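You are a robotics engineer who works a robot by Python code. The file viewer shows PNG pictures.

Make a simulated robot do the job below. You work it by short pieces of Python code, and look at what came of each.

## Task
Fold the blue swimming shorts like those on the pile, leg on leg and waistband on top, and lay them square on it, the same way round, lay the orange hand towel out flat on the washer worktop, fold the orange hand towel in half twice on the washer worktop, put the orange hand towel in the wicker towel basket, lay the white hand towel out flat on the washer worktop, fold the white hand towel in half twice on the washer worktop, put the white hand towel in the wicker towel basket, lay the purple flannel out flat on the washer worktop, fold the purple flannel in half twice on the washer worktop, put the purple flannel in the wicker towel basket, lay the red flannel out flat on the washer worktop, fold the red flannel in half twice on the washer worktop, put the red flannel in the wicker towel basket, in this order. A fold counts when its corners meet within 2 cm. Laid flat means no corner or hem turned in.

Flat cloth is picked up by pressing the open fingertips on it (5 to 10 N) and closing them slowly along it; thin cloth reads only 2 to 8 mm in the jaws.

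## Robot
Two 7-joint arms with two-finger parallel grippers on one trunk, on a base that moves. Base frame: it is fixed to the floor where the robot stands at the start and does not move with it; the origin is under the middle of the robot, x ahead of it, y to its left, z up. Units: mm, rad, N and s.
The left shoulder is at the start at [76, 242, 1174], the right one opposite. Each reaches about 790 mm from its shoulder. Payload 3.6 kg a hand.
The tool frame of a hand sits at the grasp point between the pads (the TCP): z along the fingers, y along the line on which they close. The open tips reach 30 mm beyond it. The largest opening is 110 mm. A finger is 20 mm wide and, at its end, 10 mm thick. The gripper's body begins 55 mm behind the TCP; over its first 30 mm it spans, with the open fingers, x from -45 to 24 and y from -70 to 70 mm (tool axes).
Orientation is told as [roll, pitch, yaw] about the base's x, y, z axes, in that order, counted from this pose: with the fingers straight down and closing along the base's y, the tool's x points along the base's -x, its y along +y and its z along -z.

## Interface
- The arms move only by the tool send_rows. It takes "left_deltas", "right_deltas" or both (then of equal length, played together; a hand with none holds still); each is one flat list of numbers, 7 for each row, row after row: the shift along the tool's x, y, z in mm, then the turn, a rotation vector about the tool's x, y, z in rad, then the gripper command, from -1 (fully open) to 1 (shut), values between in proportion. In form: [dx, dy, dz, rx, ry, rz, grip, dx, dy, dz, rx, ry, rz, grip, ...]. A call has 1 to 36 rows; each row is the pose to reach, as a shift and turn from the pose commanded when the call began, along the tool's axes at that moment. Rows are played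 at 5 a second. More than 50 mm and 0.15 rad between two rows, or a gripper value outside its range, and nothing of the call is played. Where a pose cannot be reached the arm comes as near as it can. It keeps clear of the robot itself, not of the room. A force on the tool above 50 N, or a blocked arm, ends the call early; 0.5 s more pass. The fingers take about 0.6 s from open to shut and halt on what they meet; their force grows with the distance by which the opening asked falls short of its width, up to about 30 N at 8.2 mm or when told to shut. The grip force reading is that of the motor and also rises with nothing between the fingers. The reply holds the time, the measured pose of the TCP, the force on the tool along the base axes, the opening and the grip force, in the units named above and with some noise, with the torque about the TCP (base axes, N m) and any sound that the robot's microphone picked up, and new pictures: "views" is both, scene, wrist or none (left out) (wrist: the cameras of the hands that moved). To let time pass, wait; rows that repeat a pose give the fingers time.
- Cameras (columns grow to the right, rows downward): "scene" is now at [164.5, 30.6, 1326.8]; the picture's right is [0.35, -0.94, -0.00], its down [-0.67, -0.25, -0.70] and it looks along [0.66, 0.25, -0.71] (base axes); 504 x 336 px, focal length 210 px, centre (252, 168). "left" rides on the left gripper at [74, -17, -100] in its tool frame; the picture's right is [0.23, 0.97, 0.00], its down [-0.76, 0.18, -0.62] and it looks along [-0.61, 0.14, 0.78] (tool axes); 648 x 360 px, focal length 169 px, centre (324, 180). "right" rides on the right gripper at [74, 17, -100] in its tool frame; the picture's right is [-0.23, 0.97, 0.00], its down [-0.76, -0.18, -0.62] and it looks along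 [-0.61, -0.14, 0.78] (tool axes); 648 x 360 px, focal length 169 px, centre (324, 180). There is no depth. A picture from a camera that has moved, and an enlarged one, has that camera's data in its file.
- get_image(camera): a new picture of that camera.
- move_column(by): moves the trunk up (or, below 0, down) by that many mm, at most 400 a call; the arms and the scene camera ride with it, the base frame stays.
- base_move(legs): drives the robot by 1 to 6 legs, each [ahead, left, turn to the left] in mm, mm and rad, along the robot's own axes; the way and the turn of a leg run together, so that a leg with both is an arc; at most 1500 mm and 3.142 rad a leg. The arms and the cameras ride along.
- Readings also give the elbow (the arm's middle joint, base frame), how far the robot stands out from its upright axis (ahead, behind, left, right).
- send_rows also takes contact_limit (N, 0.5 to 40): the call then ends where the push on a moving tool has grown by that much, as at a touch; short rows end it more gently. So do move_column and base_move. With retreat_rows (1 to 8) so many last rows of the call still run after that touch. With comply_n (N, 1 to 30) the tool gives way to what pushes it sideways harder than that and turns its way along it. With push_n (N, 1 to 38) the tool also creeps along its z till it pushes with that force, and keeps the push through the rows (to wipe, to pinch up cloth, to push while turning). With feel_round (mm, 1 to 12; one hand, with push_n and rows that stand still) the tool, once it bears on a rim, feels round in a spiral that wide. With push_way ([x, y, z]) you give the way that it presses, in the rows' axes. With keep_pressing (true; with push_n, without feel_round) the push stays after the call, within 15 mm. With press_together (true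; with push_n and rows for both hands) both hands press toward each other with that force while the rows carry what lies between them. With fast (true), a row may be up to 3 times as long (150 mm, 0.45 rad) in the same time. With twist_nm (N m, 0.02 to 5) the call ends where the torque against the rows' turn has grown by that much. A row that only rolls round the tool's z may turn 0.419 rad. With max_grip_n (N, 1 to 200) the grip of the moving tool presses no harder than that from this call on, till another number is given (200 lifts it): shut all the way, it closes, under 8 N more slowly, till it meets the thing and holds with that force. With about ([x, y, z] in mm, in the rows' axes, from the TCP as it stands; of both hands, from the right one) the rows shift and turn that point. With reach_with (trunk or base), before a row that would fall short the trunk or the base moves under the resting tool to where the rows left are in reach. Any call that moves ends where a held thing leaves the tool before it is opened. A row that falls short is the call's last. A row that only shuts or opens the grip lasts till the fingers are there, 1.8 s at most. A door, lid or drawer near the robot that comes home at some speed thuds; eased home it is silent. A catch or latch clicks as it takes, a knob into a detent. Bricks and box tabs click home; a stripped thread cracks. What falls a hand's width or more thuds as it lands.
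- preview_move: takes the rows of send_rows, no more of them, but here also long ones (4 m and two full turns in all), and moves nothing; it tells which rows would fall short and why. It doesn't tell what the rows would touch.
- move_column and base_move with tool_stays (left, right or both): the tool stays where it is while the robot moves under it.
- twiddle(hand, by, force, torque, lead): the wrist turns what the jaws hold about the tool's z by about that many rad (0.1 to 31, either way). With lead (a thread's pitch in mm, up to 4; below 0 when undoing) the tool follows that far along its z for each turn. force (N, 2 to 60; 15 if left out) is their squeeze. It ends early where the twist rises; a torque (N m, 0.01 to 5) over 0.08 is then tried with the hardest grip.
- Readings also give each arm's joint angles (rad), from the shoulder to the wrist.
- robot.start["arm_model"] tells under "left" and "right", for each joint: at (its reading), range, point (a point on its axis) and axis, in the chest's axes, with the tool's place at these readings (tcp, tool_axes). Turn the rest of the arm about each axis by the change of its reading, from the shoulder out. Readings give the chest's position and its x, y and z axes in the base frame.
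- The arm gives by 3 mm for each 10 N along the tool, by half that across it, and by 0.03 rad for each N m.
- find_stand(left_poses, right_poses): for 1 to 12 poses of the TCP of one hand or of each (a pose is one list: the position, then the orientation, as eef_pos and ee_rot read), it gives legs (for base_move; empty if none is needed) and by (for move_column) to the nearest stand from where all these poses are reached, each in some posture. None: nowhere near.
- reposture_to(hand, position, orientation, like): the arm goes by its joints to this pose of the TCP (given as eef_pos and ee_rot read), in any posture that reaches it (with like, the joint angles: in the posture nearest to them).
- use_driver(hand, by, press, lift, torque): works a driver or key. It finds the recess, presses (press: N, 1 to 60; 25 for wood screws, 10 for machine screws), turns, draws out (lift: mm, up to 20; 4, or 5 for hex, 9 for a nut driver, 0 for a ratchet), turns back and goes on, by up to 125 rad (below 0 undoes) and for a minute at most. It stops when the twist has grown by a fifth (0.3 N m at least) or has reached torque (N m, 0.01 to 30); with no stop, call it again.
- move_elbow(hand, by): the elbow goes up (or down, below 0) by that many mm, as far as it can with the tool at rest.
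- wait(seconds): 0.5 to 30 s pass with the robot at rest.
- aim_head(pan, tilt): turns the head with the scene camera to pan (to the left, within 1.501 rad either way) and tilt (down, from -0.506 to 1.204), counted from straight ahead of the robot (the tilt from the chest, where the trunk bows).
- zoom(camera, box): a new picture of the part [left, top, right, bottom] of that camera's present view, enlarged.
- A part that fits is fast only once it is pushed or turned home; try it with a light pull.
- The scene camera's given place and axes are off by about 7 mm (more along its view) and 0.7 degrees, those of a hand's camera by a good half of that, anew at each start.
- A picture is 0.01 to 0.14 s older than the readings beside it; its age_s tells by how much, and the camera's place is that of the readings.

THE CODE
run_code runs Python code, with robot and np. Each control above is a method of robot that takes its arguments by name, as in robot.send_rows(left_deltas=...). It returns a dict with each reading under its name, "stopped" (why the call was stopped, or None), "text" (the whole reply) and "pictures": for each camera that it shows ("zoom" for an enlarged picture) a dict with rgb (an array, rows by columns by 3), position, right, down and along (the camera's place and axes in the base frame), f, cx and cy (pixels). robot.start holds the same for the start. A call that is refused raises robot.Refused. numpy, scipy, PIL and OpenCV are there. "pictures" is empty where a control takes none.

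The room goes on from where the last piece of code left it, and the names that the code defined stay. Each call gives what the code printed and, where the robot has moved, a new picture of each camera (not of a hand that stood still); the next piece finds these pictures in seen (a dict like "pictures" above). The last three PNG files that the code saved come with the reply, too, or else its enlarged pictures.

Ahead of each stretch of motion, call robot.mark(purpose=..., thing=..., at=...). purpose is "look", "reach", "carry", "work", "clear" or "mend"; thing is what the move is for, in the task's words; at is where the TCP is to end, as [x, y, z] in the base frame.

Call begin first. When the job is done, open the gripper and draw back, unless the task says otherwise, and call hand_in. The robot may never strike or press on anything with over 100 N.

Request:
begin()

```text
The code runs in /workdir/runs/start0.
time: 0.0
left_eef_pos: [437.3, 258.5, 1196.8]
left_ee_rot: [0.0, 0.0, 0.007]
left_ft_force: [0.0, 0.0, 0.0]
left_ft_torque: [0.0, 0.0, 0.0]
left_opening: 110.0
left_finger_force: 0.0
left_joint angles: [2.566, 0.853, -1.979, 1.799, 2.855, -2.105, 1.597]
left_elbow: [235.0, 459.0, 1334.0]
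right_eef_pos: [395.2, -107.1, 1168.7]
right_ee_rot: [0.002, -0.003, 0.005]
right_ft_force: [0.0, 0.0, 0.0]
right_ft_torque: [0.0, 0.0, 0.0]
right_opening: 110.0
right_finger_force: 0.0
right_joint angles: [2.365, 0.557, -1.702, 1.925, -1.625, 1.932, -2.435]
right_elbow: [304.0, -381.9, 1338.1]
trunk travel left (down, up): [-290.0, 473.0]
robot x, y, heading: [-4.0, 4.4, -0.002]
stands out: [490.0, 270.0, 530.0, 440.0]
chest position: [56.8, 0.0, 1176.9]
chest axes: [[0.9876, 0.0, -0.1568], [0.0, 1.0, -0.0001], [0.1568, 0.0001, 0.9876]]
head pan, tilt: [0.36, 0.792]
at 0 s; pictures: scene, right, left
```

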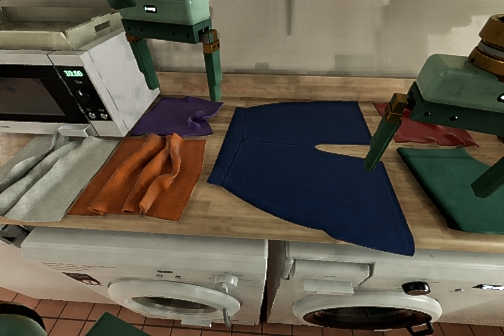

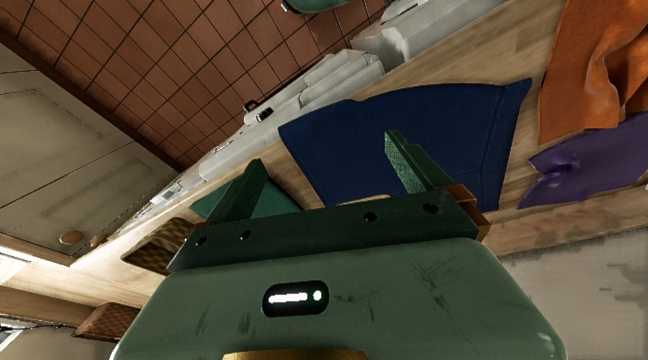

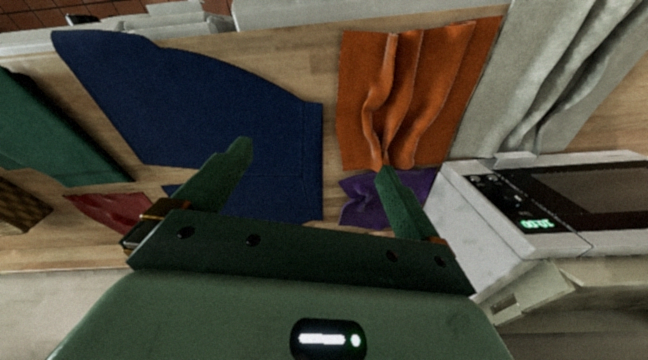

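```python
import numpy as np, json
from PIL import Image
print(robot.start.keys())
print(robot.start['arm_model'])
for k,v in robot.start['pictures'].items():
    print(k,{a:b for a,b in v.items() if a!='rgb'})
r=robot.zoom(camera='scene',box=[180,70,504,286])
print(r['text'])
r=robot.zoom(camera='scene',box=[0,70,252,238])
```

```text
dict_keys(['stopped', 'text', 'time', 'left_eef_pos', 'left_ee_rot', 'left_ft_force', 'left_ft_torque', 'left_opening', 'left_finger_force', 'left_joint angles', 'left_elbow', 'right_eef_pos', 'right_ee_rot', 'right_ft_force', 'right_ft_torque', 'right_opening', 'right_finger_force', 'right_joint angles', 'right_elbow', 'trunk travel left (down, up)', 'robot x, y, heading', 'stands out', 'chest position', 'chest axes', 'head pan, tilt', 'pictures', 'arm_model'])
{'left': {'at': [2.56563, 0.85399, -1.97868, 1.80013, 2.85571, -2.10417, 1.59785], 'range': [[-1.15192, 2.96706], [-0.40143, 2.56563], [-2.56563, 2.56563], [0.03491, 2.51327], [-2.86234, 2.86234], [-2.86234, 2.86234], [-3.00197, 3.00197]], 'point': [[19.4, 173.6, 0.2], [19.3, 241.6, 0.2], [52.8, 312.2, 51.8], [151.6, 459.3, 182.8], [222.6, 406.8, 222.1], [342.0, 258.2, 267.1], [350.7, 258.2, 212.8]], 'axis': [[0.0, -1.0, -0.0001], [-0.839, 0.0, 0.5442], [-0.3575, -0.7539, -0.5512], [0.6074, 0.2606, -0.7504], [-0.6096, 0.7587, -0.2299], [-0.9339, 0.0171, 0.3572], [-0.1579, -0.0006, 0.9875]], 'slides': [False, False, False, False, False, False, False], 'tcp': [372.0, 258.3, 79.5], 'tool_axes': [[-0.9874, -0.0069, -0.1579], [-0.0069, 1.0, -0.0005], [0.1579, 0.0006, -0.9875]]}, 'right': {'at': [2.36457, 0.55606, -1.70187, 1.92492, -1.62525, 1.93295, -2.43543], 'range': [[-1.15192, 2.96706], [-0.40143, 2.56563], [-2.56563, 2.56563], [0.03491, 2.51327], [-2.86234, 2.86234], [-2.86234, 2.86234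], [-3.00197, 3.00197]], 'point': [[19.4, -173.8, 0.2], [19.4, -241.8, 0.2], [75.1, -291.2, 56.9], [218.5, -381.9, 197.4], [260.1, -298.2, 221.8], [304.2, -107.7, 232.5], [313.1, -107.6, 178.2]], 'axis': [[0.0, -1.0, -0.0001], [0.7134, 0.0001, -0.7008], [0.5952, -0.5279, 0.6058], [-0.6589, 0.111, 0.744], [0.2251, 0.9728, 0.0543], [-0.477, 0.6571, -0.5837], [0.1615, 0.0018, -0.9869]], 'slides': [False, False, False, False, False, False, False], 'tcp': [334.9, -107.4, 45.0], 'tool_axes': [[-0.9869, -0.0047, -0.1615], [-0.0049, 1.0, 0.001], [0.1615, 0.0018, -0.9869]]}}
scene {'position': array([ 164.5,   30.6, 1326.8]), 'right': array([ 3.521e-01, -9.360e-01, -1.000e-04]), 'down': array([-0.6664, -0.2506, -0.7023]), 'along': array([ 0.6573,  0.2474, -0.7119]), 'f': 209.5, 'cx': 252.0, 'cy': 168.0, 'age_s': 0.046}
right {'position': array([ 322.5,  -90.6, 1268.5]), 'right': array([0.2236, 0.9747, 0.0015]), 'down': array([ 0.7602, -0.1754,  0.6256]), 'along': array([ 0.61  , -0.1387, -0.7802]), 'f': 169.4, 'cx': 324.0, 'cy': 180.0, 'age_s': 0.028}
left {'position': array([ 364.3,  240.4, 1296.4]), 'right': array([-2.331e-01,  9.725e-01, -2.000e-04]), 'down': array([0.7607, 0.1826, 0.623 ]), 'along': array([ 0.6058,  0.145 , -0.7823]), 'f': 169.4, 'cx': 324.0, 'cy': 180.0, 'age_s': 0.042}
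1.56 times; it has an f, cx and cy of its own
at 0 s; pictures: 002_zoom.png, 003_zoom.png
```

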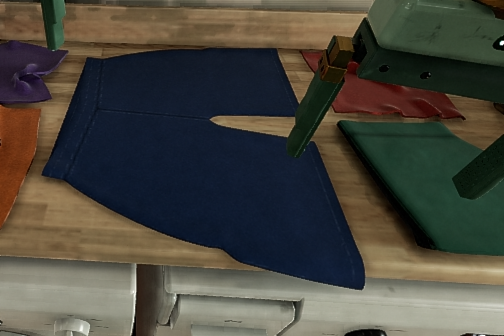

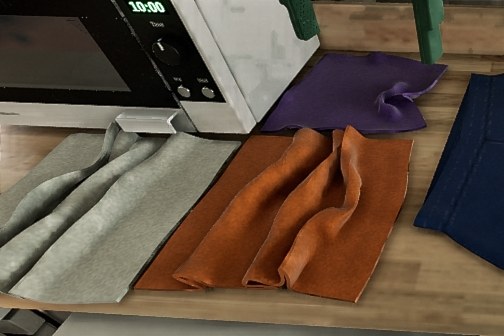

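```python
S0=robot.start['pictures']
robot.mark(purpose='look',thing='pile of shorts and wicker towel basket',at=[395,-107,1169])
r=robot.aim_head(pan=-0.65,tilt=0.75)
print(r['text'])
S1=r['pictures']['scene']
print({a:b for a,b in S1.items() if a!='rgb'})
```

```text
time: 1.7
left_eef_pos: [437.6, 258.6, 1196.8]
left_ee_rot: [0.0, 0.0, 0.007]
left_ft_force: [0.0, 0.0, 0.0]
left_ft_torque: [0.0, 0.0, 0.0]
left_opening: 110.0
left_finger_force: 0.0
left_joint angles: [2.566, 0.853, -1.979, 1.798, 2.855, -2.105, 1.597]
left_elbow: [235.0, 459.0, 1334.0]
right_eef_pos: [395.4, -107.3, 1168.9]
right_ee_rot: [0.002, -0.003, 0.005]
right_ft_force: [-0.2, -0.2, 0.1]
right_ft_torque: [0.03, -0.02, 0.01]
right_opening: 110.0
right_finger_force: 0.0
right_joint angles: [2.365, 0.557, -1.702, 1.923, -1.625, 1.934, -2.436]
right_elbow: [304.0, -381.9, 1338.1]
trunk travel left (down, up): [-290.0, 473.0]
robot x, y, heading: [-4.0, 4.4, -0.002]
stands out: [490.0, 270.0, 530.0, 440.0]
chest position: [56.8, 0.0, 1176.9]
chest axes: [[0.9876, 0.0, -0.1568], [0.0, 1.0, -0.0001], [0.1568, 0.0001, 0.9876]]
head pan, tilt: [-0.651, 0.752]
{'position': array([ 153.9,  -53.7, 1330.3]), 'right': array([-6.058e-01, -7.956e-01,  4.000e-04]), 'down': array([-0.5436,  0.4136, -0.7304]), 'along': array([ 0.581 , -0.4426, -0.6831]), 'f': 209.5, 'cx': 252.0, 'cy': 168.0, 'age_s': 0.041}
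at 2 s; pictures: scene
```

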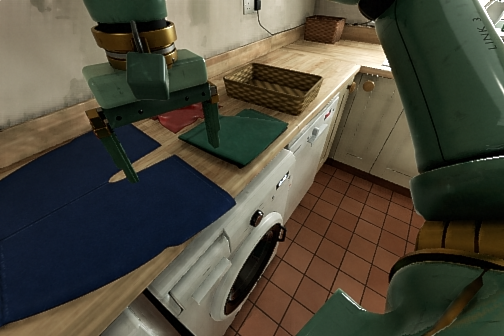

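```python
Z1=robot.zoom(camera='scene',box=[165,90,300,180])['pictures']['zoom']
Z2=robot.zoom(camera='scene',box=[205,45,340,135])['pictures']['zoom']
Z3=robot.zoom(camera='scene',box=[280,0,400,80])['pictures']['zoom']
```

```text
at 2 s; pictures: 006_zoom.png, 007_zoom.png, 008_zoom.png
```

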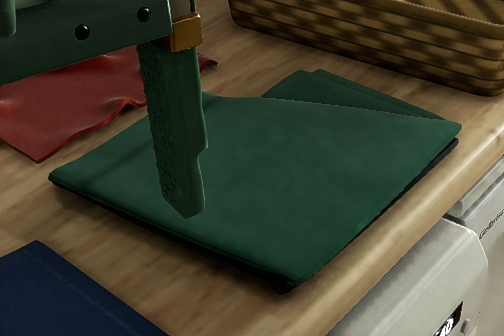

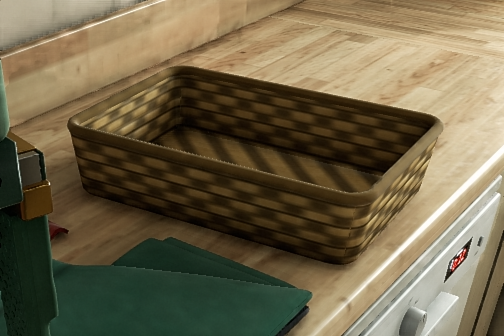

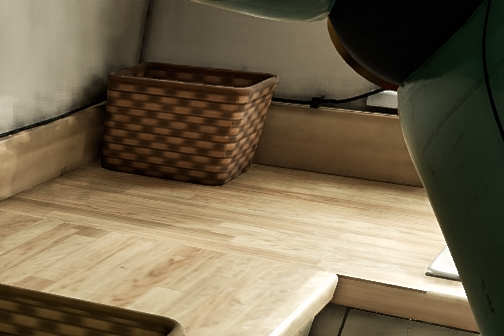

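```python
def ray(P,u,v):
    d=np.array(P['along'])+np.array(P['right'])*(u-P['cx'])/P['f']+np.array(P['down'])*(v-P['cy'])/P['f']
    return np.array(P['position'],float), d/np.linalg.norm(d)
def tri(*obs):
    A=np.zeros((3,3));b=np.zeros(3)
    for P,u,v in obs:
        o,d=ray(P,u,v);M=np.eye(3)-np.outer(d,d);A+=M;b+=M@o
    x=np.linalg.solve(A,b)
    res=[np.linalg.norm(np.cross(x-ray(P,u,v)[0],ray(P,u,v)[1])) for P,u,v in obs]
    return x.round(1),np.round(res,1)
def onz(P,u,v,z):
    o,d=ray(P,u,v);return (o+d*(z-o[2])/d[2]).round(1)
def proj(P,x):
    q=np.array(x,float)-P['position']
    z=q@P['along'];return np.array([P['cx']+P['f']*(q@P['right'])/z,P['cy']+P['f']*(q@P['down'])/z])
print(tri((S0['scene'],208,182),(S0['left'],322,103),(S0['right'],531,78)))
print(tri((S0['scene'],414,255),(S0['left'],52,33),(S0['right'],279,127),(S1,236,203)))
print(tri((S0['scene'],206,140),(S0['left'],343,170),(S0['right'],539,143)))
print(tri((S0['scene'],180,221),(S0['left'],344,32)))
print(tri((S0['scene'],397,149),(S0['left'],135,181),(S1,178,137)))
print(tri((S0['scene'],315,146),(S1,109,181)))
```

```text
(array([453.8, 259. , 920.2]), array([0.7, 3.3, 2.8]))
(array([ 448.2, -223.1,  896.3]), array([ 4.6, 14. ,  6.3,  4.3]))
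(array([610.6, 354.4, 913.2]), array([1.5, 3.3, 4.3]))
(array([338.8, 270. , 905.4]), array([0.1, 0.1]))
(array([ 784.5, -213.8,  914.9]), array([5.5, 4.5, 1. ]))
(array([754.3,  25.1, 875. ]), array([0., 0.]))
at 2 s; pictures: none, as the robot has not moved
```

```python
import cv2
from PIL import ImageDraw
def ortho(P,z,xr,yr,s=1.0,grid=100,frame=None):
    # image: up = +x, left = +y (in frame coordinates)
    H=int((xr[1]-xr[0])*s);W=int((yr[1]-yr[0])*s)
    X=xr[1]-(np.arange(H)+.5)/s;Y=yr[1]-(np.arange(W)+.5)/s
    XX,YY=np.meshgrid(X,Y,indexing='ij')
    pts=np.stack([XX,YY,np.full_like(XX,z)],-1)
    if frame is not None: pts=frame(pts)
    q=pts-np.array(P['position'])
    d=q@np.array(P['along']);d=np.where(d<1,np.nan,d)
    u=P['cx']+P['f']*(q@np.array(P['right']))/d;v=P['cy']+P['f']*(q@np.array(P['down']))/d
    u=np.nan_to_num(u,nan=-10);v=np.nan_to_num(v,nan=-10)
    im=cv2.remap(np.ascontiguousarray(P['rgb']).astype(np.uint8),(u-.5).astype(np.float32),(v-.5).astype(np.float32),cv2.INTER_CUBIC)
    im=Image.fromarray(im)
    if grid:
        D=ImageDraw.Draw(im,'RGBA')
        for x in range(int(np.ceil(xr[0]/grid))*grid,int(xr[1])+1,grid):
            D.line([(0,(xr[1]-x)*s),(W,(xr[1]-x)*s)],fill=(255,255,255,70));D.text((2,(xr[1]-x)*s+1),str(x),fill=(255,255,0,255))
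        for y in range(int(np.ceil(yr[0]/grid))*grid,int(yr[1])+1,grid):
            D.line([((yr[1]-y)*s,0),((yr[1]-y)*s,H)],fill=(255,255,255,70));D.text(((yr[1]-y)*s+2,2),str(y),fill=(255,255,0,255))
    return im
ortho(S0['scene'],910,(100,1200),(-700,900),0.7).save('a.png')
ortho(S1,910,(200,1400),(-1200,400),0.7).save('b.png')
ortho(S0['left'],910,(100,1200),(-700,900),0.7).save('c.png')
```

```text
at 2 s; pictures: a.png, b.png, c.png
```

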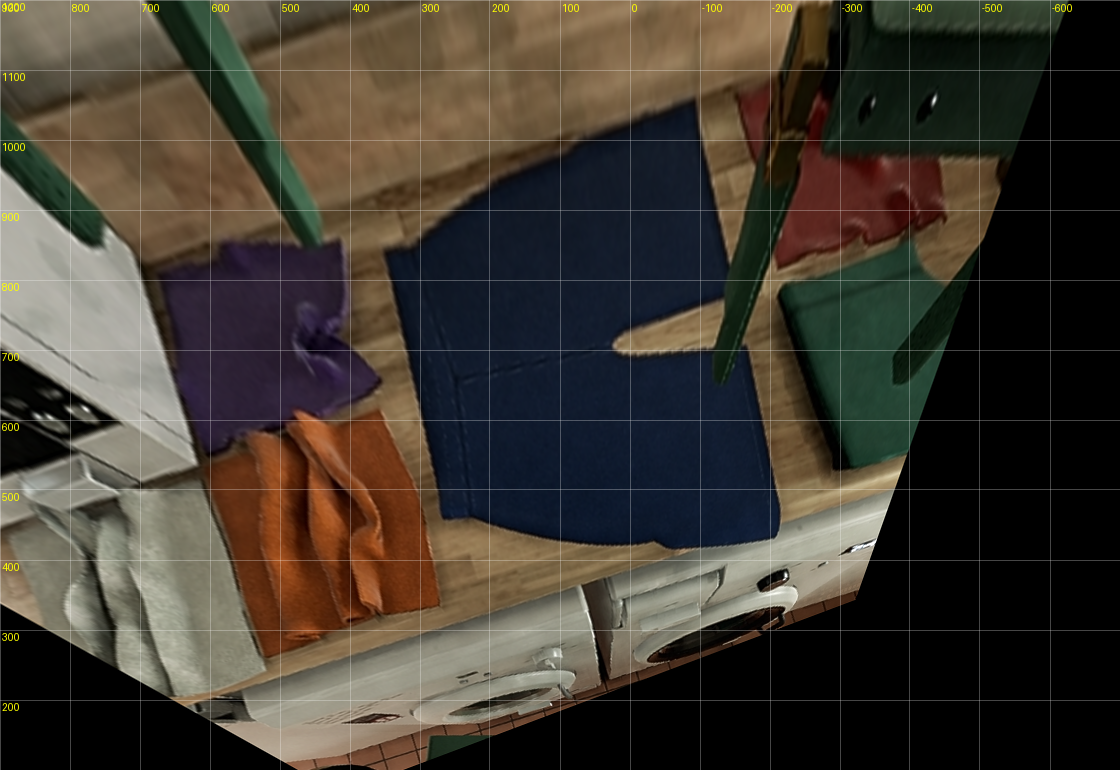

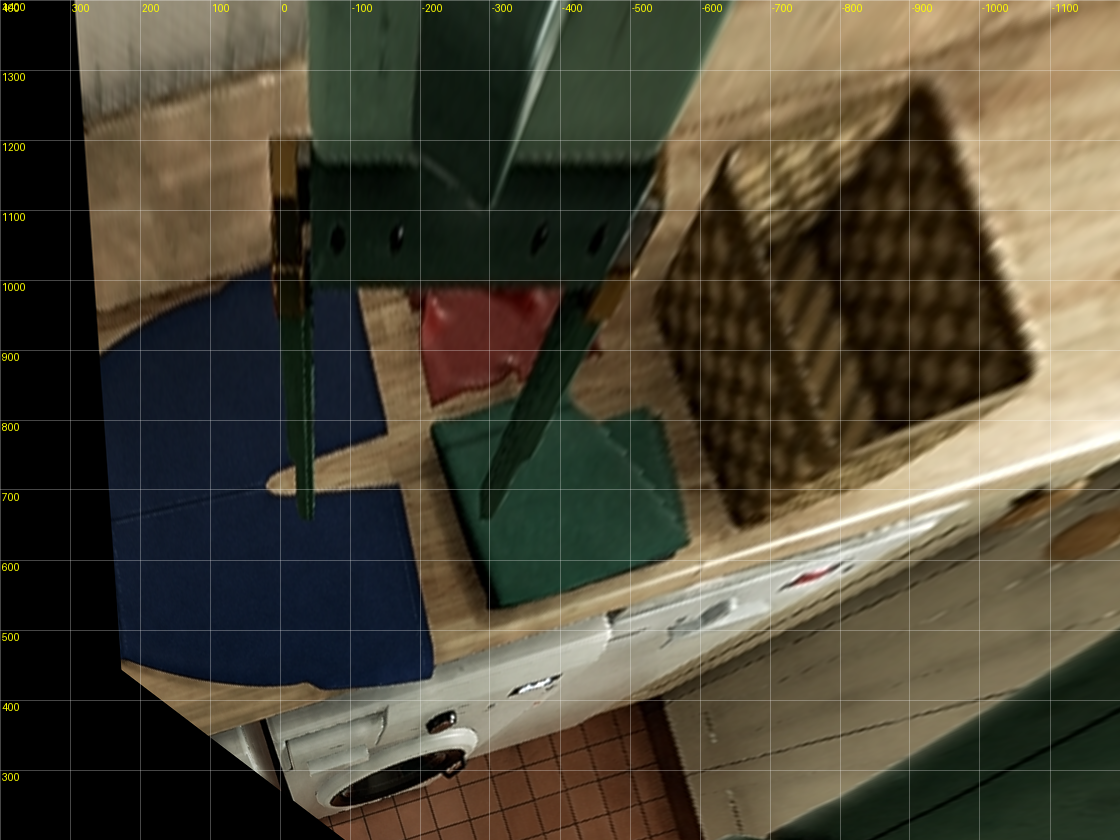

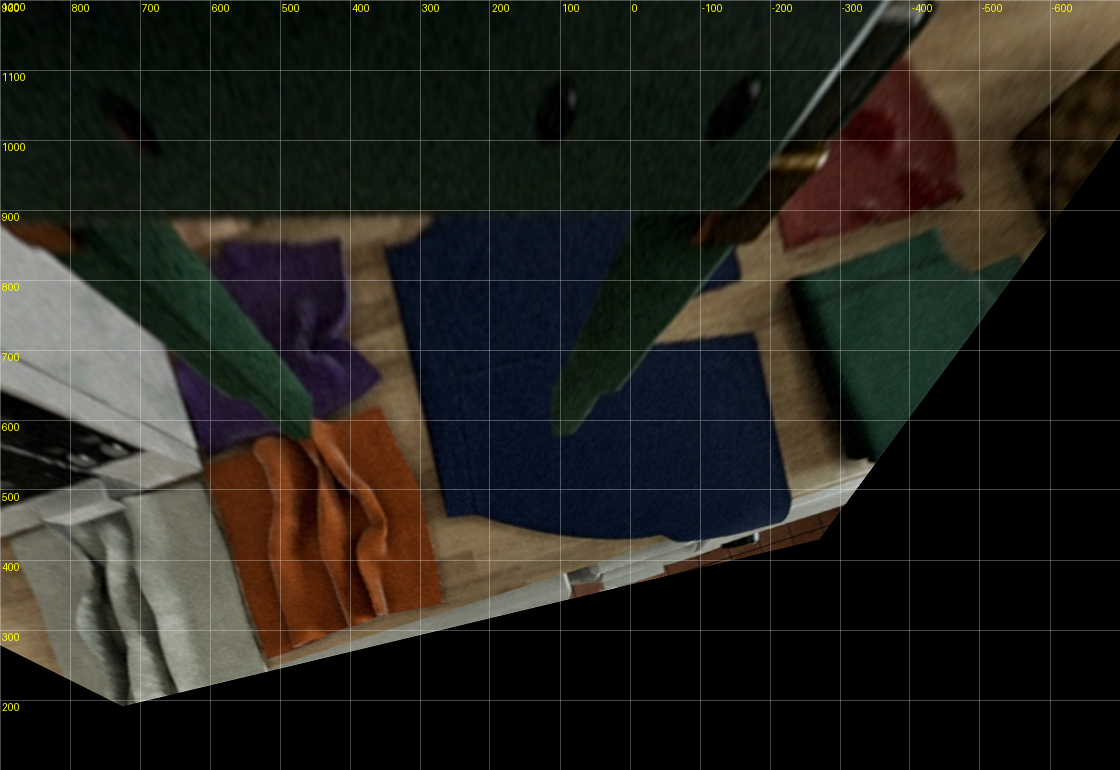

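```python
TH=0.305
def Rz(t): return np.array([[np.cos(t),-np.sin(t),0],[np.sin(t),np.cos(t),0],[0,0,1]])
def w2b(p): return np.asarray(p,float)@Rz(TH).T
def b2w(p): return np.asarray(p,float)@Rz(TH)
def hires(cam='scene',k=3,box=None):
    P=robot.get_image(camera=cam)['pictures'][cam]
    H,W=P['rgb'].shape[:2]
    tw,th=W//k,H//k
    big=np.array(Image.fromarray(P['rgb'].astype(np.uint8)).resize((W*k,H*k),Image.BICUBIC))
    for i in range(k):
        for j in range(k):
            bx=[j*tw,i*th,(j+1)*tw,(i+1)*th]
            if box is not None and (bx[2]<box[0] or bx[0]>box[2] or bx[3]<box[1] or bx[1]>box[3]): continue
            Z=robot.zoom(camera=cam,box=bx)['pictures']['zoom']
            big[i*H:(i+1)*H,j*W:(j+1)*W]=cv2.resize(Z['rgb'].astype(np.uint8),(W,H))
    Q=dict(P);Q['rgb']=big;Q['f']=P['f']*k;Q['cx']=P['cx']*k;Q['cy']=P['cy']*k
    return Q
import time
t=time.time();H1=hires();print(time.time()-t)
print({a:b for a,b in Z1.items() if a!='rgb'})
def gam(im,g=0.65):
    return Image.fromarray((255*(np.asarray(im)/255.)**g).astype(np.uint8))
gam(H1['rgb']).save('a.png')
gam(ortho(H1,910,(300,1100),(-1300,0),1.0,frame=w2b)).save('b.png')
gam(ortho(S0['scene'],910,(300,1100),(-700,800),0.9,frame=w2b)).save('c.png')
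```

```text
2.8232991695404053
{'position': array([ 153.9,  -53.7, 1330.3]), 'right': array([-6.058e-01, -7.956e-01,  4.000e-04]), 'down': array([-0.5436,  0.4136, -0.7304]), 'along': array([ 0.581 , -0.4426, -0.6831]), 'f': 782.0, 'cx': 324.8, 'cy': 291.2, 'age_s': 0.041}
at 2 s; pictures: a.png, b.png, c.png
```

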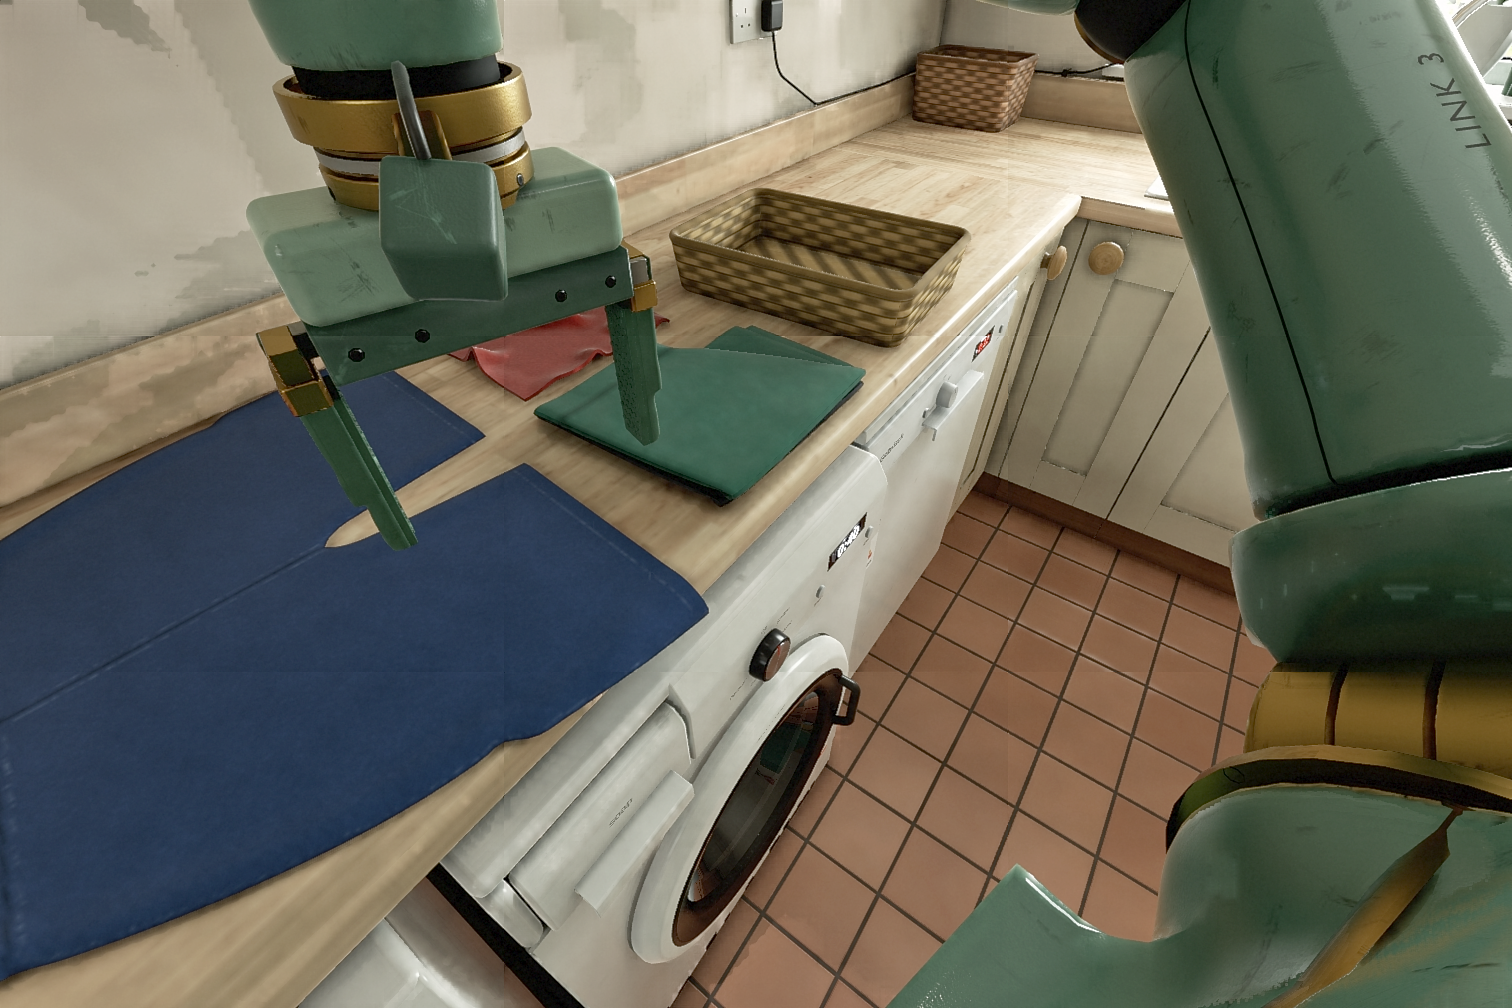

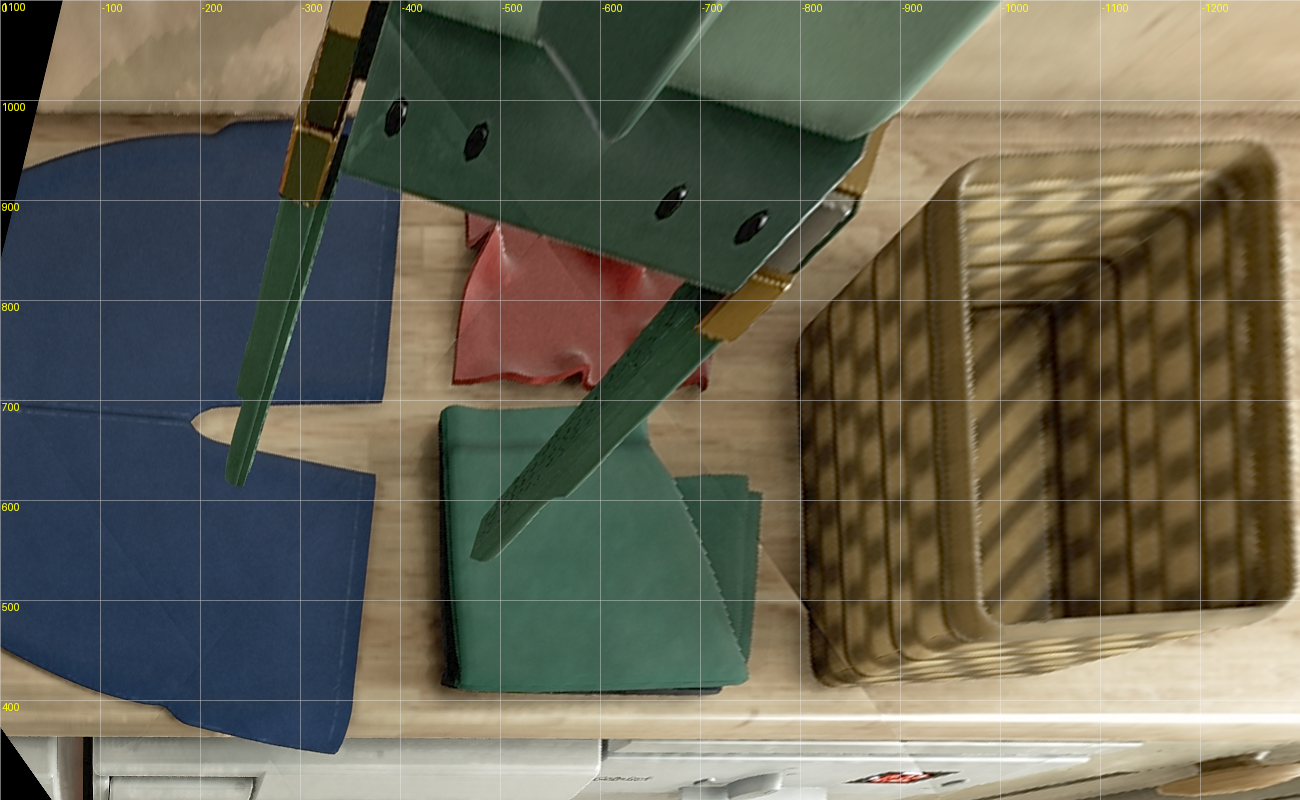

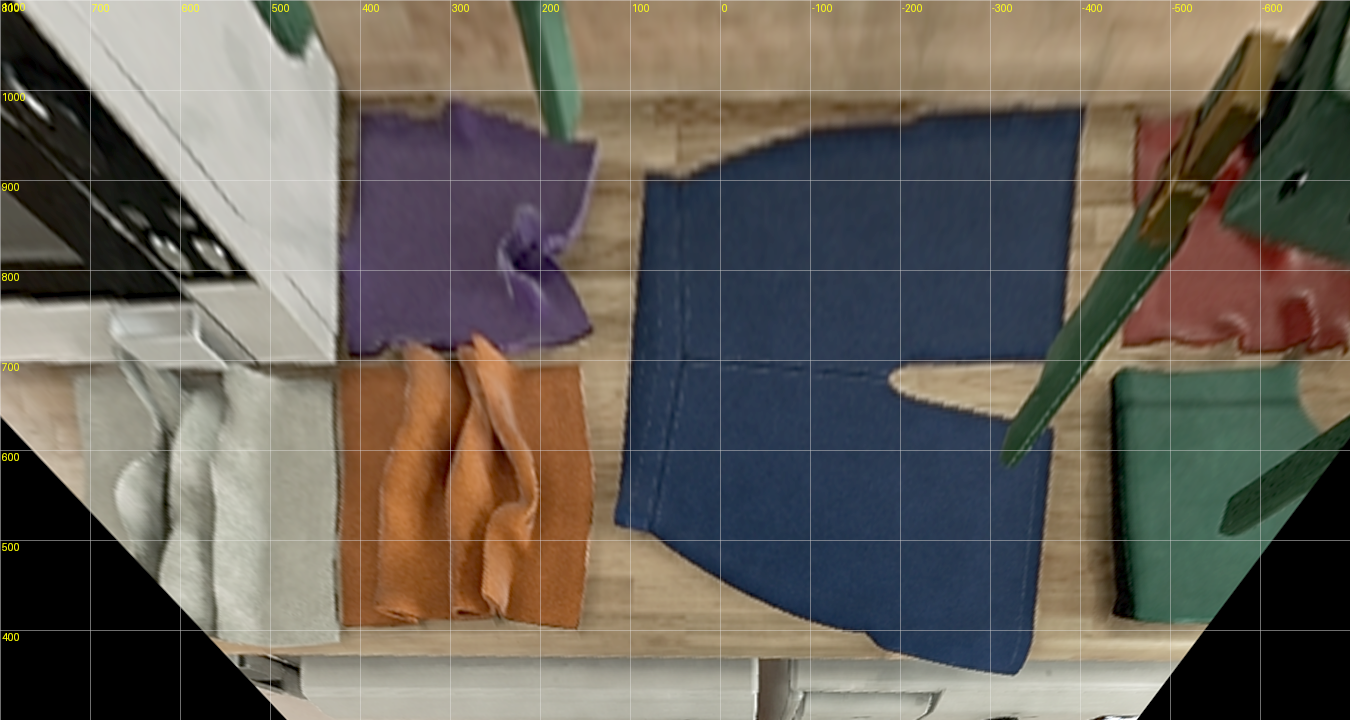

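```python
from scipy.spatial.transform import Rotation as Ro
R0=np.diag([-1.,1,-1])
def rpy2R(r): return Ro.from_euler('xyz',r).as_matrix()@R0
def R2rpy(R): return Ro.from_matrix(R@R0.T).as_euler('xyz')
def Rw(yaw=0,tilt=0,tdir=0):
    # tool orientation in base axes; yaw in work frame; fingers lean by tilt toward work direction tdir
    ax=np.array([np.sin(tdir),-np.cos(tdir),0.])
    return Rz(TH)@Ro.from_rotvec(ax*tilt).as_matrix()@Rz(yaw)@R0
def pose(pw,R): return [float(x) for x in list(w2b(pw))+list(R2rpy(R))]
print(Rw(0,0.5,0)[:,2], b2w(Rw(0,0.5,0)[:,2]))
for tilt in (0,0.3,0.5,0.7):
  for a in (700,800,880,950):
    r=robot.find_stand(left_poses=[pose([a,60,940],Rw(0,tilt))],right_poses=[pose([a,-360,940],Rw(0,tilt))])
    print(tilt,a,r['text'].replace('\n',' | '))
```

```text
[ 0.45729859  0.14396822 -0.87758256] [ 4.79425539e-01 -2.62289667e-17 -8.77582562e-01]
0 700 legs: [[75.0, -75.0, 0.0], [0.0, 0.0, 0.262]] | by: -200.0
0 800 legs: None | by: None
0 880 legs: None | by: None
0 950 legs: None | by: None
0.3 700 legs: [[75.0, -75.0, 0.0], [0.0, 0.0, 0.262]] | by: -200.0
0.3 800 legs: [[75.0, -75.0, 0.0], [0.0, 0.0, 0.262]] | by: -200.0
0.3 880 legs: None | by: None
0.3 950 legs: None | by: None
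0.5 700 legs: [[75.0, -75.0, 0.0], [0.0, 0.0, 0.262]] | by: -100.0
0.5 800 legs: [[75.0, -75.0, 0.0], [0.0, 0.0, 0.262]] | by: -200.0
0.5 880 legs: None | by: None
0.5 950 legs: None | by: None
0.7 700 legs: [[0.0, 0.0, 0.262]] | by: -200.0
0.7 800 legs: [[75.0, -75.0, 0.0], [0.0, 0.0, 0.262]] | by: -200.0
0.7 880 legs: [[75.0, -75.0, 0.0], [0.0, 0.0, 0.262]] | by: -200.0
0.7 950 legs: None | by: None
at 2 s; pictures: scene
```

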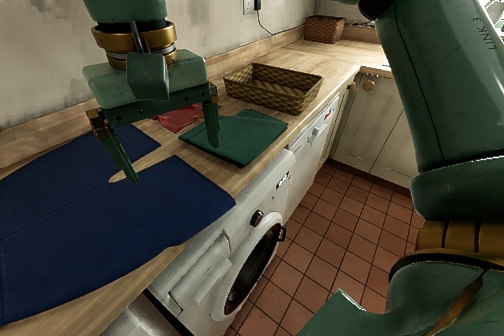

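```python
for tilt in (0,0.3,0.5,0.7,0.9,1.1):
  best=None
  for a in range(700,1001,25):
    r=robot.find_stand(right_poses=[pose([a,-360,910+30*np.cos(tilt)],Rw(0,tilt))])
    if r.get('legs') is None: break
    best=(a,r['legs'],r['by'])
  print(tilt,best)
print(r.keys())
def rows_from(p0,R0_,targets):
    out=[]
    for p,R,g in targets:
        d=R0_.T@(np.asarray(p)-p0);rv=Ro.from_matrix(R0_.T@R).as_rotvec()
        out+= [float(x) for x in list(d)+list(rv)+[g]]
    return out
st=robot.start
p0=np.array(st['right_eef_pos']);RR=rpy2R(st['right_ee_rot'])
for a in (600,700,750,800,850,900):
    r=robot.preview_move(right_deltas=rows_from(p0,RR,[(np.array([a,-240,940]),rpy2R([0,0,0]),-1)]))
    print(a,r['text'])
```

```text
0 (825, [[75.0, -75.0, 0.0], [0.0, 0.0, 1.047]], -100.0)
0.3 (900, [[75.0, -75.0, 0.0], [0.0, 0.0, 1.047]], -200.0)
0.5 (925, [[75.0, -75.0, 0.0], [0.0, 0.0, 1.047]], -200.0)
0.7 (975, [[75.0, -75.0, 0.0], [0.0, 0.0, 1.047]], -200.0)
0.9 (1000, [[75.0, -75.0, 0.0], [0.0, 0.0, 1.047]], -200.0)
1.1 (1000, [[75.0, -75.0, 0.0], [0.0, 0.0, 1.047]], -200.0)
dict_keys(['stopped', 'text', 'legs', 'by', 'pictures'])
600 every row is in reach
700 right hand would fall short: row 1 (row 1: joint 7 at its end (1 is at the shoulder); short by 115.0 mm and 0.0 rad; the last pose is in reach with the trunk moved by -100.0 mm; with reach_with the robot looks for a place from which the rows are in reach)
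750 right hand would fall short: row 1 (row 1: joint 7 at its end (1 is at the shoulder); short by 173.0 mm and 0.0 rad; the last pose is in reach with the trunk moved by -250.0 mm; with reach_with the robot looks for a place from which the rows are in reach)
800 right hand would fall short: row 1 (row 1: joint 7 at its end (1 is at the shoulder); short by 229.0 mm and 0.0 rad; no clear posture reaches the last pose from here; it does with the base 200.0 mm ahead and 0.0 to the left; with reach_with the robot looks for a place from which the rows are in reach)
850 right hand would fall short: row 1 (row 1: joint 7 at its end (1 is at the shoulder); short by 284.0 mm and 0.0 rad; no clear posture reaches the last pose from here; it does with the base 200.0 mm ahead and 0.0 to the left and the trunk moved by -150.0; with reach_with the robot looks for a place from which the rows are in reach)
900 right hand would fall short: row 1 (row 1: joint 7 at its end (1 is at the shoulder); short by 337.0 mm and 0.0 rad; no clear posture reaches the last pose from here; it does with the base 300.0 mm ahead and 0.0 to the left; with reach_with the robot looks for a place from which the rows are in reach)
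at 2 s; pictures: scene
```

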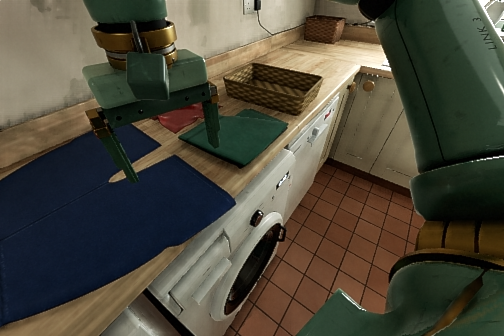

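```python
bx=np.array([-4,4.4,0])
for b0 in (300,100,0,-140,-300,-450,-600,-800):
  best=None
  for a in range(860,1001,15):
    t=0.8
    r=robot.find_stand(left_poses=[pose([a,b0+240,931],Rw(0,t))],right_poses=[pose([a,b0-240,931],Rw(0,t))])
    if r.get('legs') is None: break
    L=r['legs'];d=np.array([L[0][0],L[0][1],0]) if L else np.zeros(3)
    best=(a,L,r['by'],b2w(bx+d).round())
  print(b0,best)
```

```text
300 (875, [[-75.0, 375.0, 0.0], [0.0, 0.0, 0.262]], -200.0, array([ 39., 386.,   0.]))
100 (860, [[0.0, 75.0, 0.0], [0.0, 0.0, 0.262]], -200.0, array([20., 77.,  0.]))
0 (875, [[75.0, -75.0, 0.0], [0.0, 0.0, 0.262]], -200.0, array([ 47., -89.,   0.]))
-140 (890, [[75.0, -75.0, 0.0], [0.0, 0.0, 0.262]], -200.0, array([ 47., -89.,   0.]))
-300 (860, [[75.0, -75.0, 0.0], [0.0, 0.0, 0.262]], -200.0, array([ 47., -89.,   0.]))
-450 (890, [[225.0, -525.0, 0.0], [0.0, 0.0, 0.262]], -200.0, array([  54., -563.,    0.]))
-600 (905, [[225.0, -525.0, 0.0], [0.0, 0.0, 0.262]], -200.0, array([  54., -563.,    0.]))
-800 (905, [[300.0, -750.0, 0.0], [0.0, 0.0, 0.262]], -200.0, array([  58., -800.,    0.]))
at 2 s; pictures: scene
```

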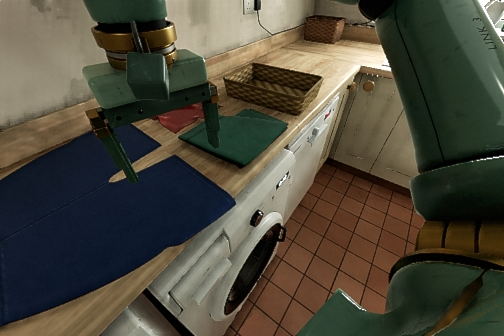

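```python
ST={}
def upd(r):
    for k,v in r.items():
        if k not in('text','pictures'): ST[k]=v
    return r
upd(robot.start)
def base_w():
    x,y,h=ST['robot x, y, heading'];p=b2w([x,y,0]);return np.array([p[0],p[1],h-TH])
def leg_to(a,b,hw=0.0):
    x,y,h=ST['robot x, y, heading']
    d=Rz(-h)@(w2b([a,b,0])-np.array([x,y,0]));t=TH+hw-h
    if abs(t)<1e-4: V=np.eye(2)
    else: V=np.array([[np.sin(t),-(1-np.cos(t))],[1-np.cos(t),np.sin(t)]])/t
    v=np.linalg.solve(V,d[:2]);return [float(v[0]),float(v[1]),float(t)]
def show():
    print('t',ST['time'],'stopped',ST['stopped'],'base',base_w().round(3),'chest',b2w(ST['chest position']).round(), 'pitch %.3f'%np.arcsin(-ST['chest axes'][0][2]),'travel',ST['trunk travel left (down, up)'])
    for h in('left','right'):
        R=Rz(-TH)@rpy2R(ST[h+'_ee_rot'])
        print(h,b2w(ST[h+'_eef_pos']).round(1),'z',R[:,2].round(2),'y',R[:,1].round(2),'F',b2w(ST[h+'_ft_force']).round(1),'open',ST[h+'_opening'],'gf',ST[h+'_finger_force'],'elb',b2w(ST[h+'_elbow']).round(),'q',ST[h+'_joint angles'])
robot.mark(purpose='reach',thing='blue swimming shorts',at=[float(x) for x in w2b([490,110,1197])])
r=upd(robot.base_move(legs=[leg_to(45,-145)]));show()
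r=upd(robot.aim_head(pan=0,tilt=0.95));print(ST['stands out'])
H2=hires();gam(H2['rgb']).save('a.png')
gam(ortho(H2,910,(250,1100),(-900,500),1.0,frame=w2b)).save('b.png')
```

```text
t 3.3 stopped None base [ 4.75320e+01 -1.52722e+02  5.00000e-03] chest [ 104. -149. 1177.] pitch 0.157 travel [-290.0, 473.0]
left [ 483.1  112.  1196.8] z [ 0.  0. -1.] y [-0.01  1.    0.  ] F [-0.3 -0.  -0.2] open 110.0 gf 0.0 elb [ 280.  311. 1334.] q [2.566, 0.853, -1.979, 1.798, 2.855, -2.105, 1.597]
right [ 442.9 -253.9 1169. ] z [ 0.  0. -1.] y [-0.01  1.    0.  ] F [-0.2  0.1  0.1] open 110.0 gf 0.0 elb [ 354. -530. 1338.] q [2.365, 0.557, -1.702, 1.923, -1.625, 1.934, -2.436]
[490.0, 300.0, 530.0, 440.0]
at 5 s; pictures: scene, right, left, a.png, b.png
```

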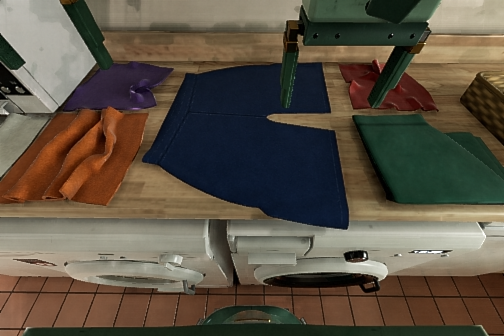

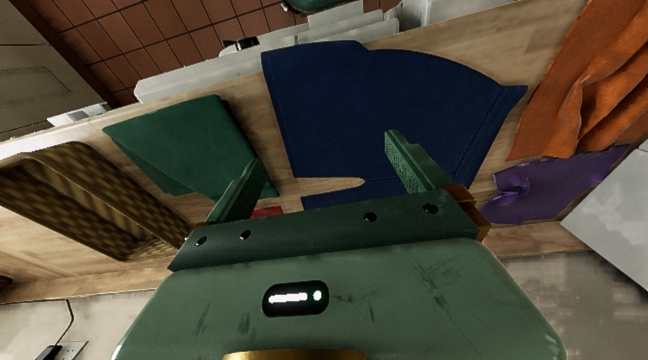

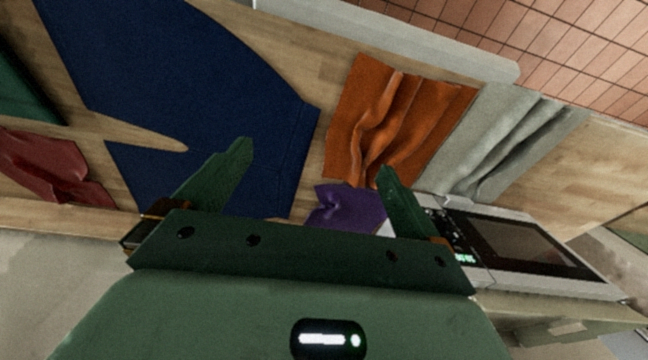

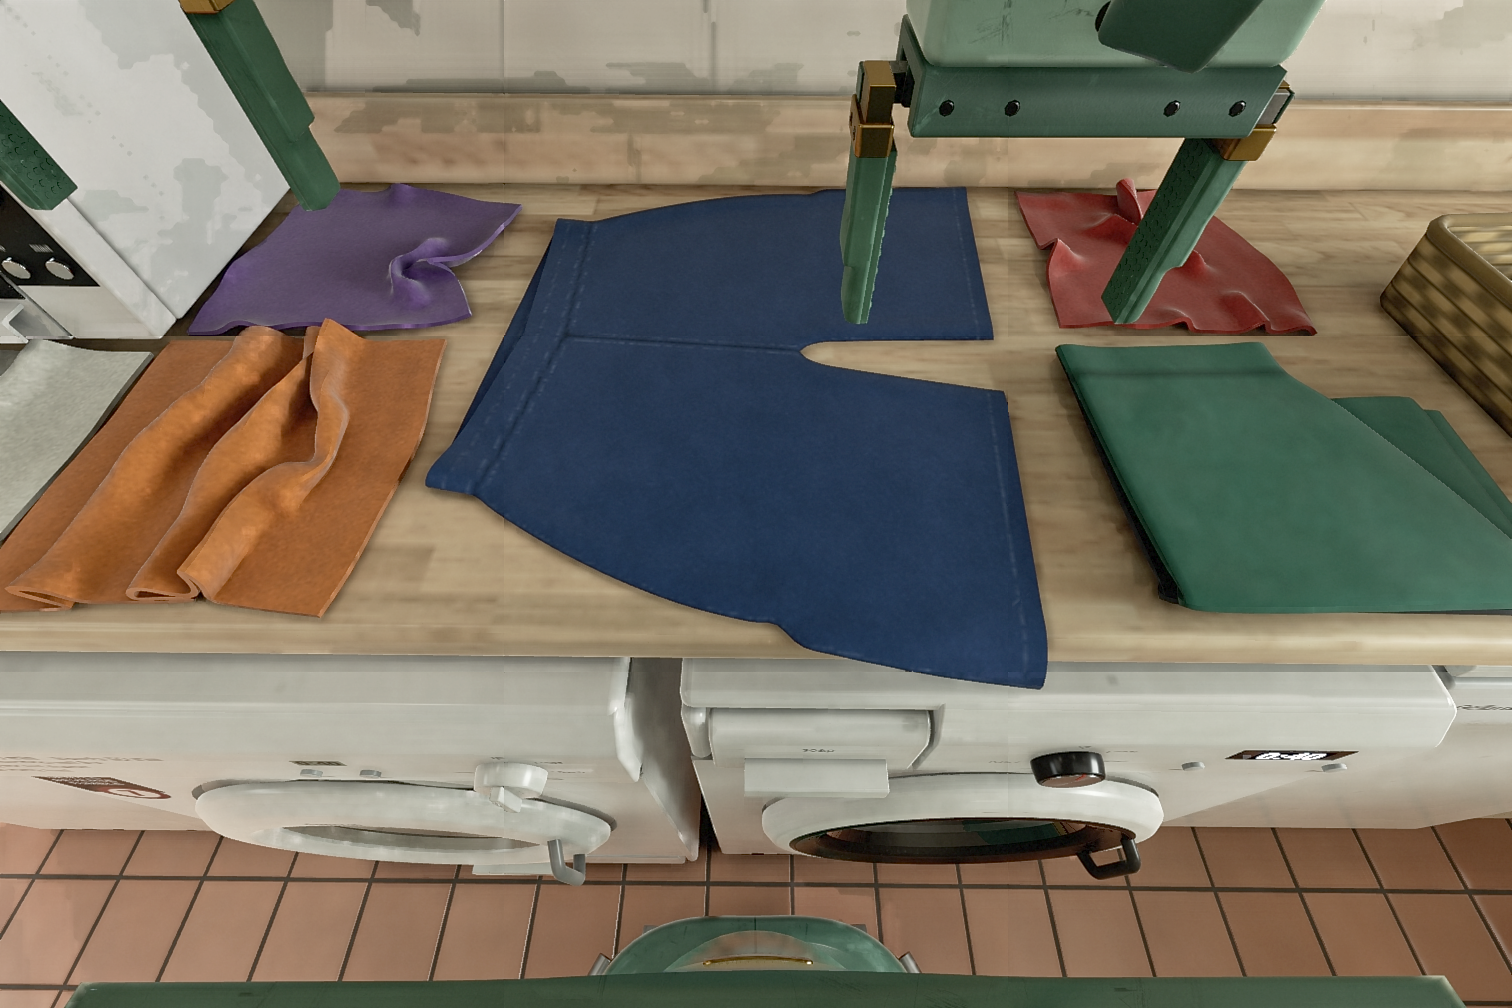

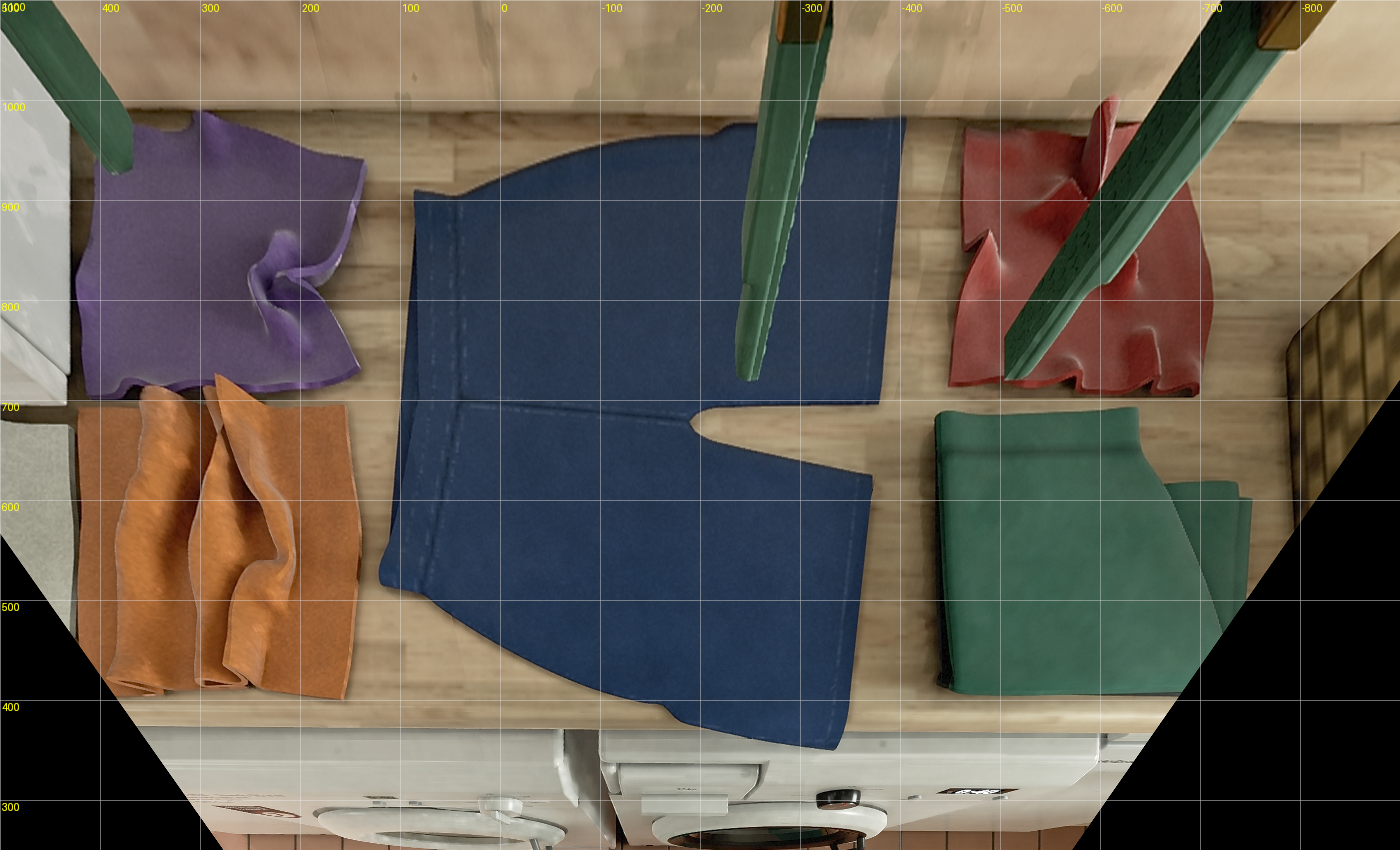

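```python
HR=hires('right',3);HL=hires('left',3)
gam(HR['rgb'][:720,:1700]).save('a.png')
Z=robot.zoom(camera='scene',box=[345,95,504,215])['pictures']['zoom'];gam(Z['rgb']).resize((1008,760)).save('b.png')
print({a:b for a,b in H2.items() if a!='rgb'}, b2w(H2['position']))
```

```text
{'position': array([ 243.1,  -79.3, 1314. ]), 'right': array([ 3.03e-01, -9.53e-01,  1.00e-04]), 'down': array([-0.7742, -0.2462, -0.5831]), 'along': array([ 0.5557,  0.1766, -0.8124]), 'f': 628.5, 'cx': 756.0, 'cy': 504.0, 'age_s': 0.02} [ 208.06694538 -148.64133423 1314.        ]
at 5 s; pictures: a.png, b.png
```

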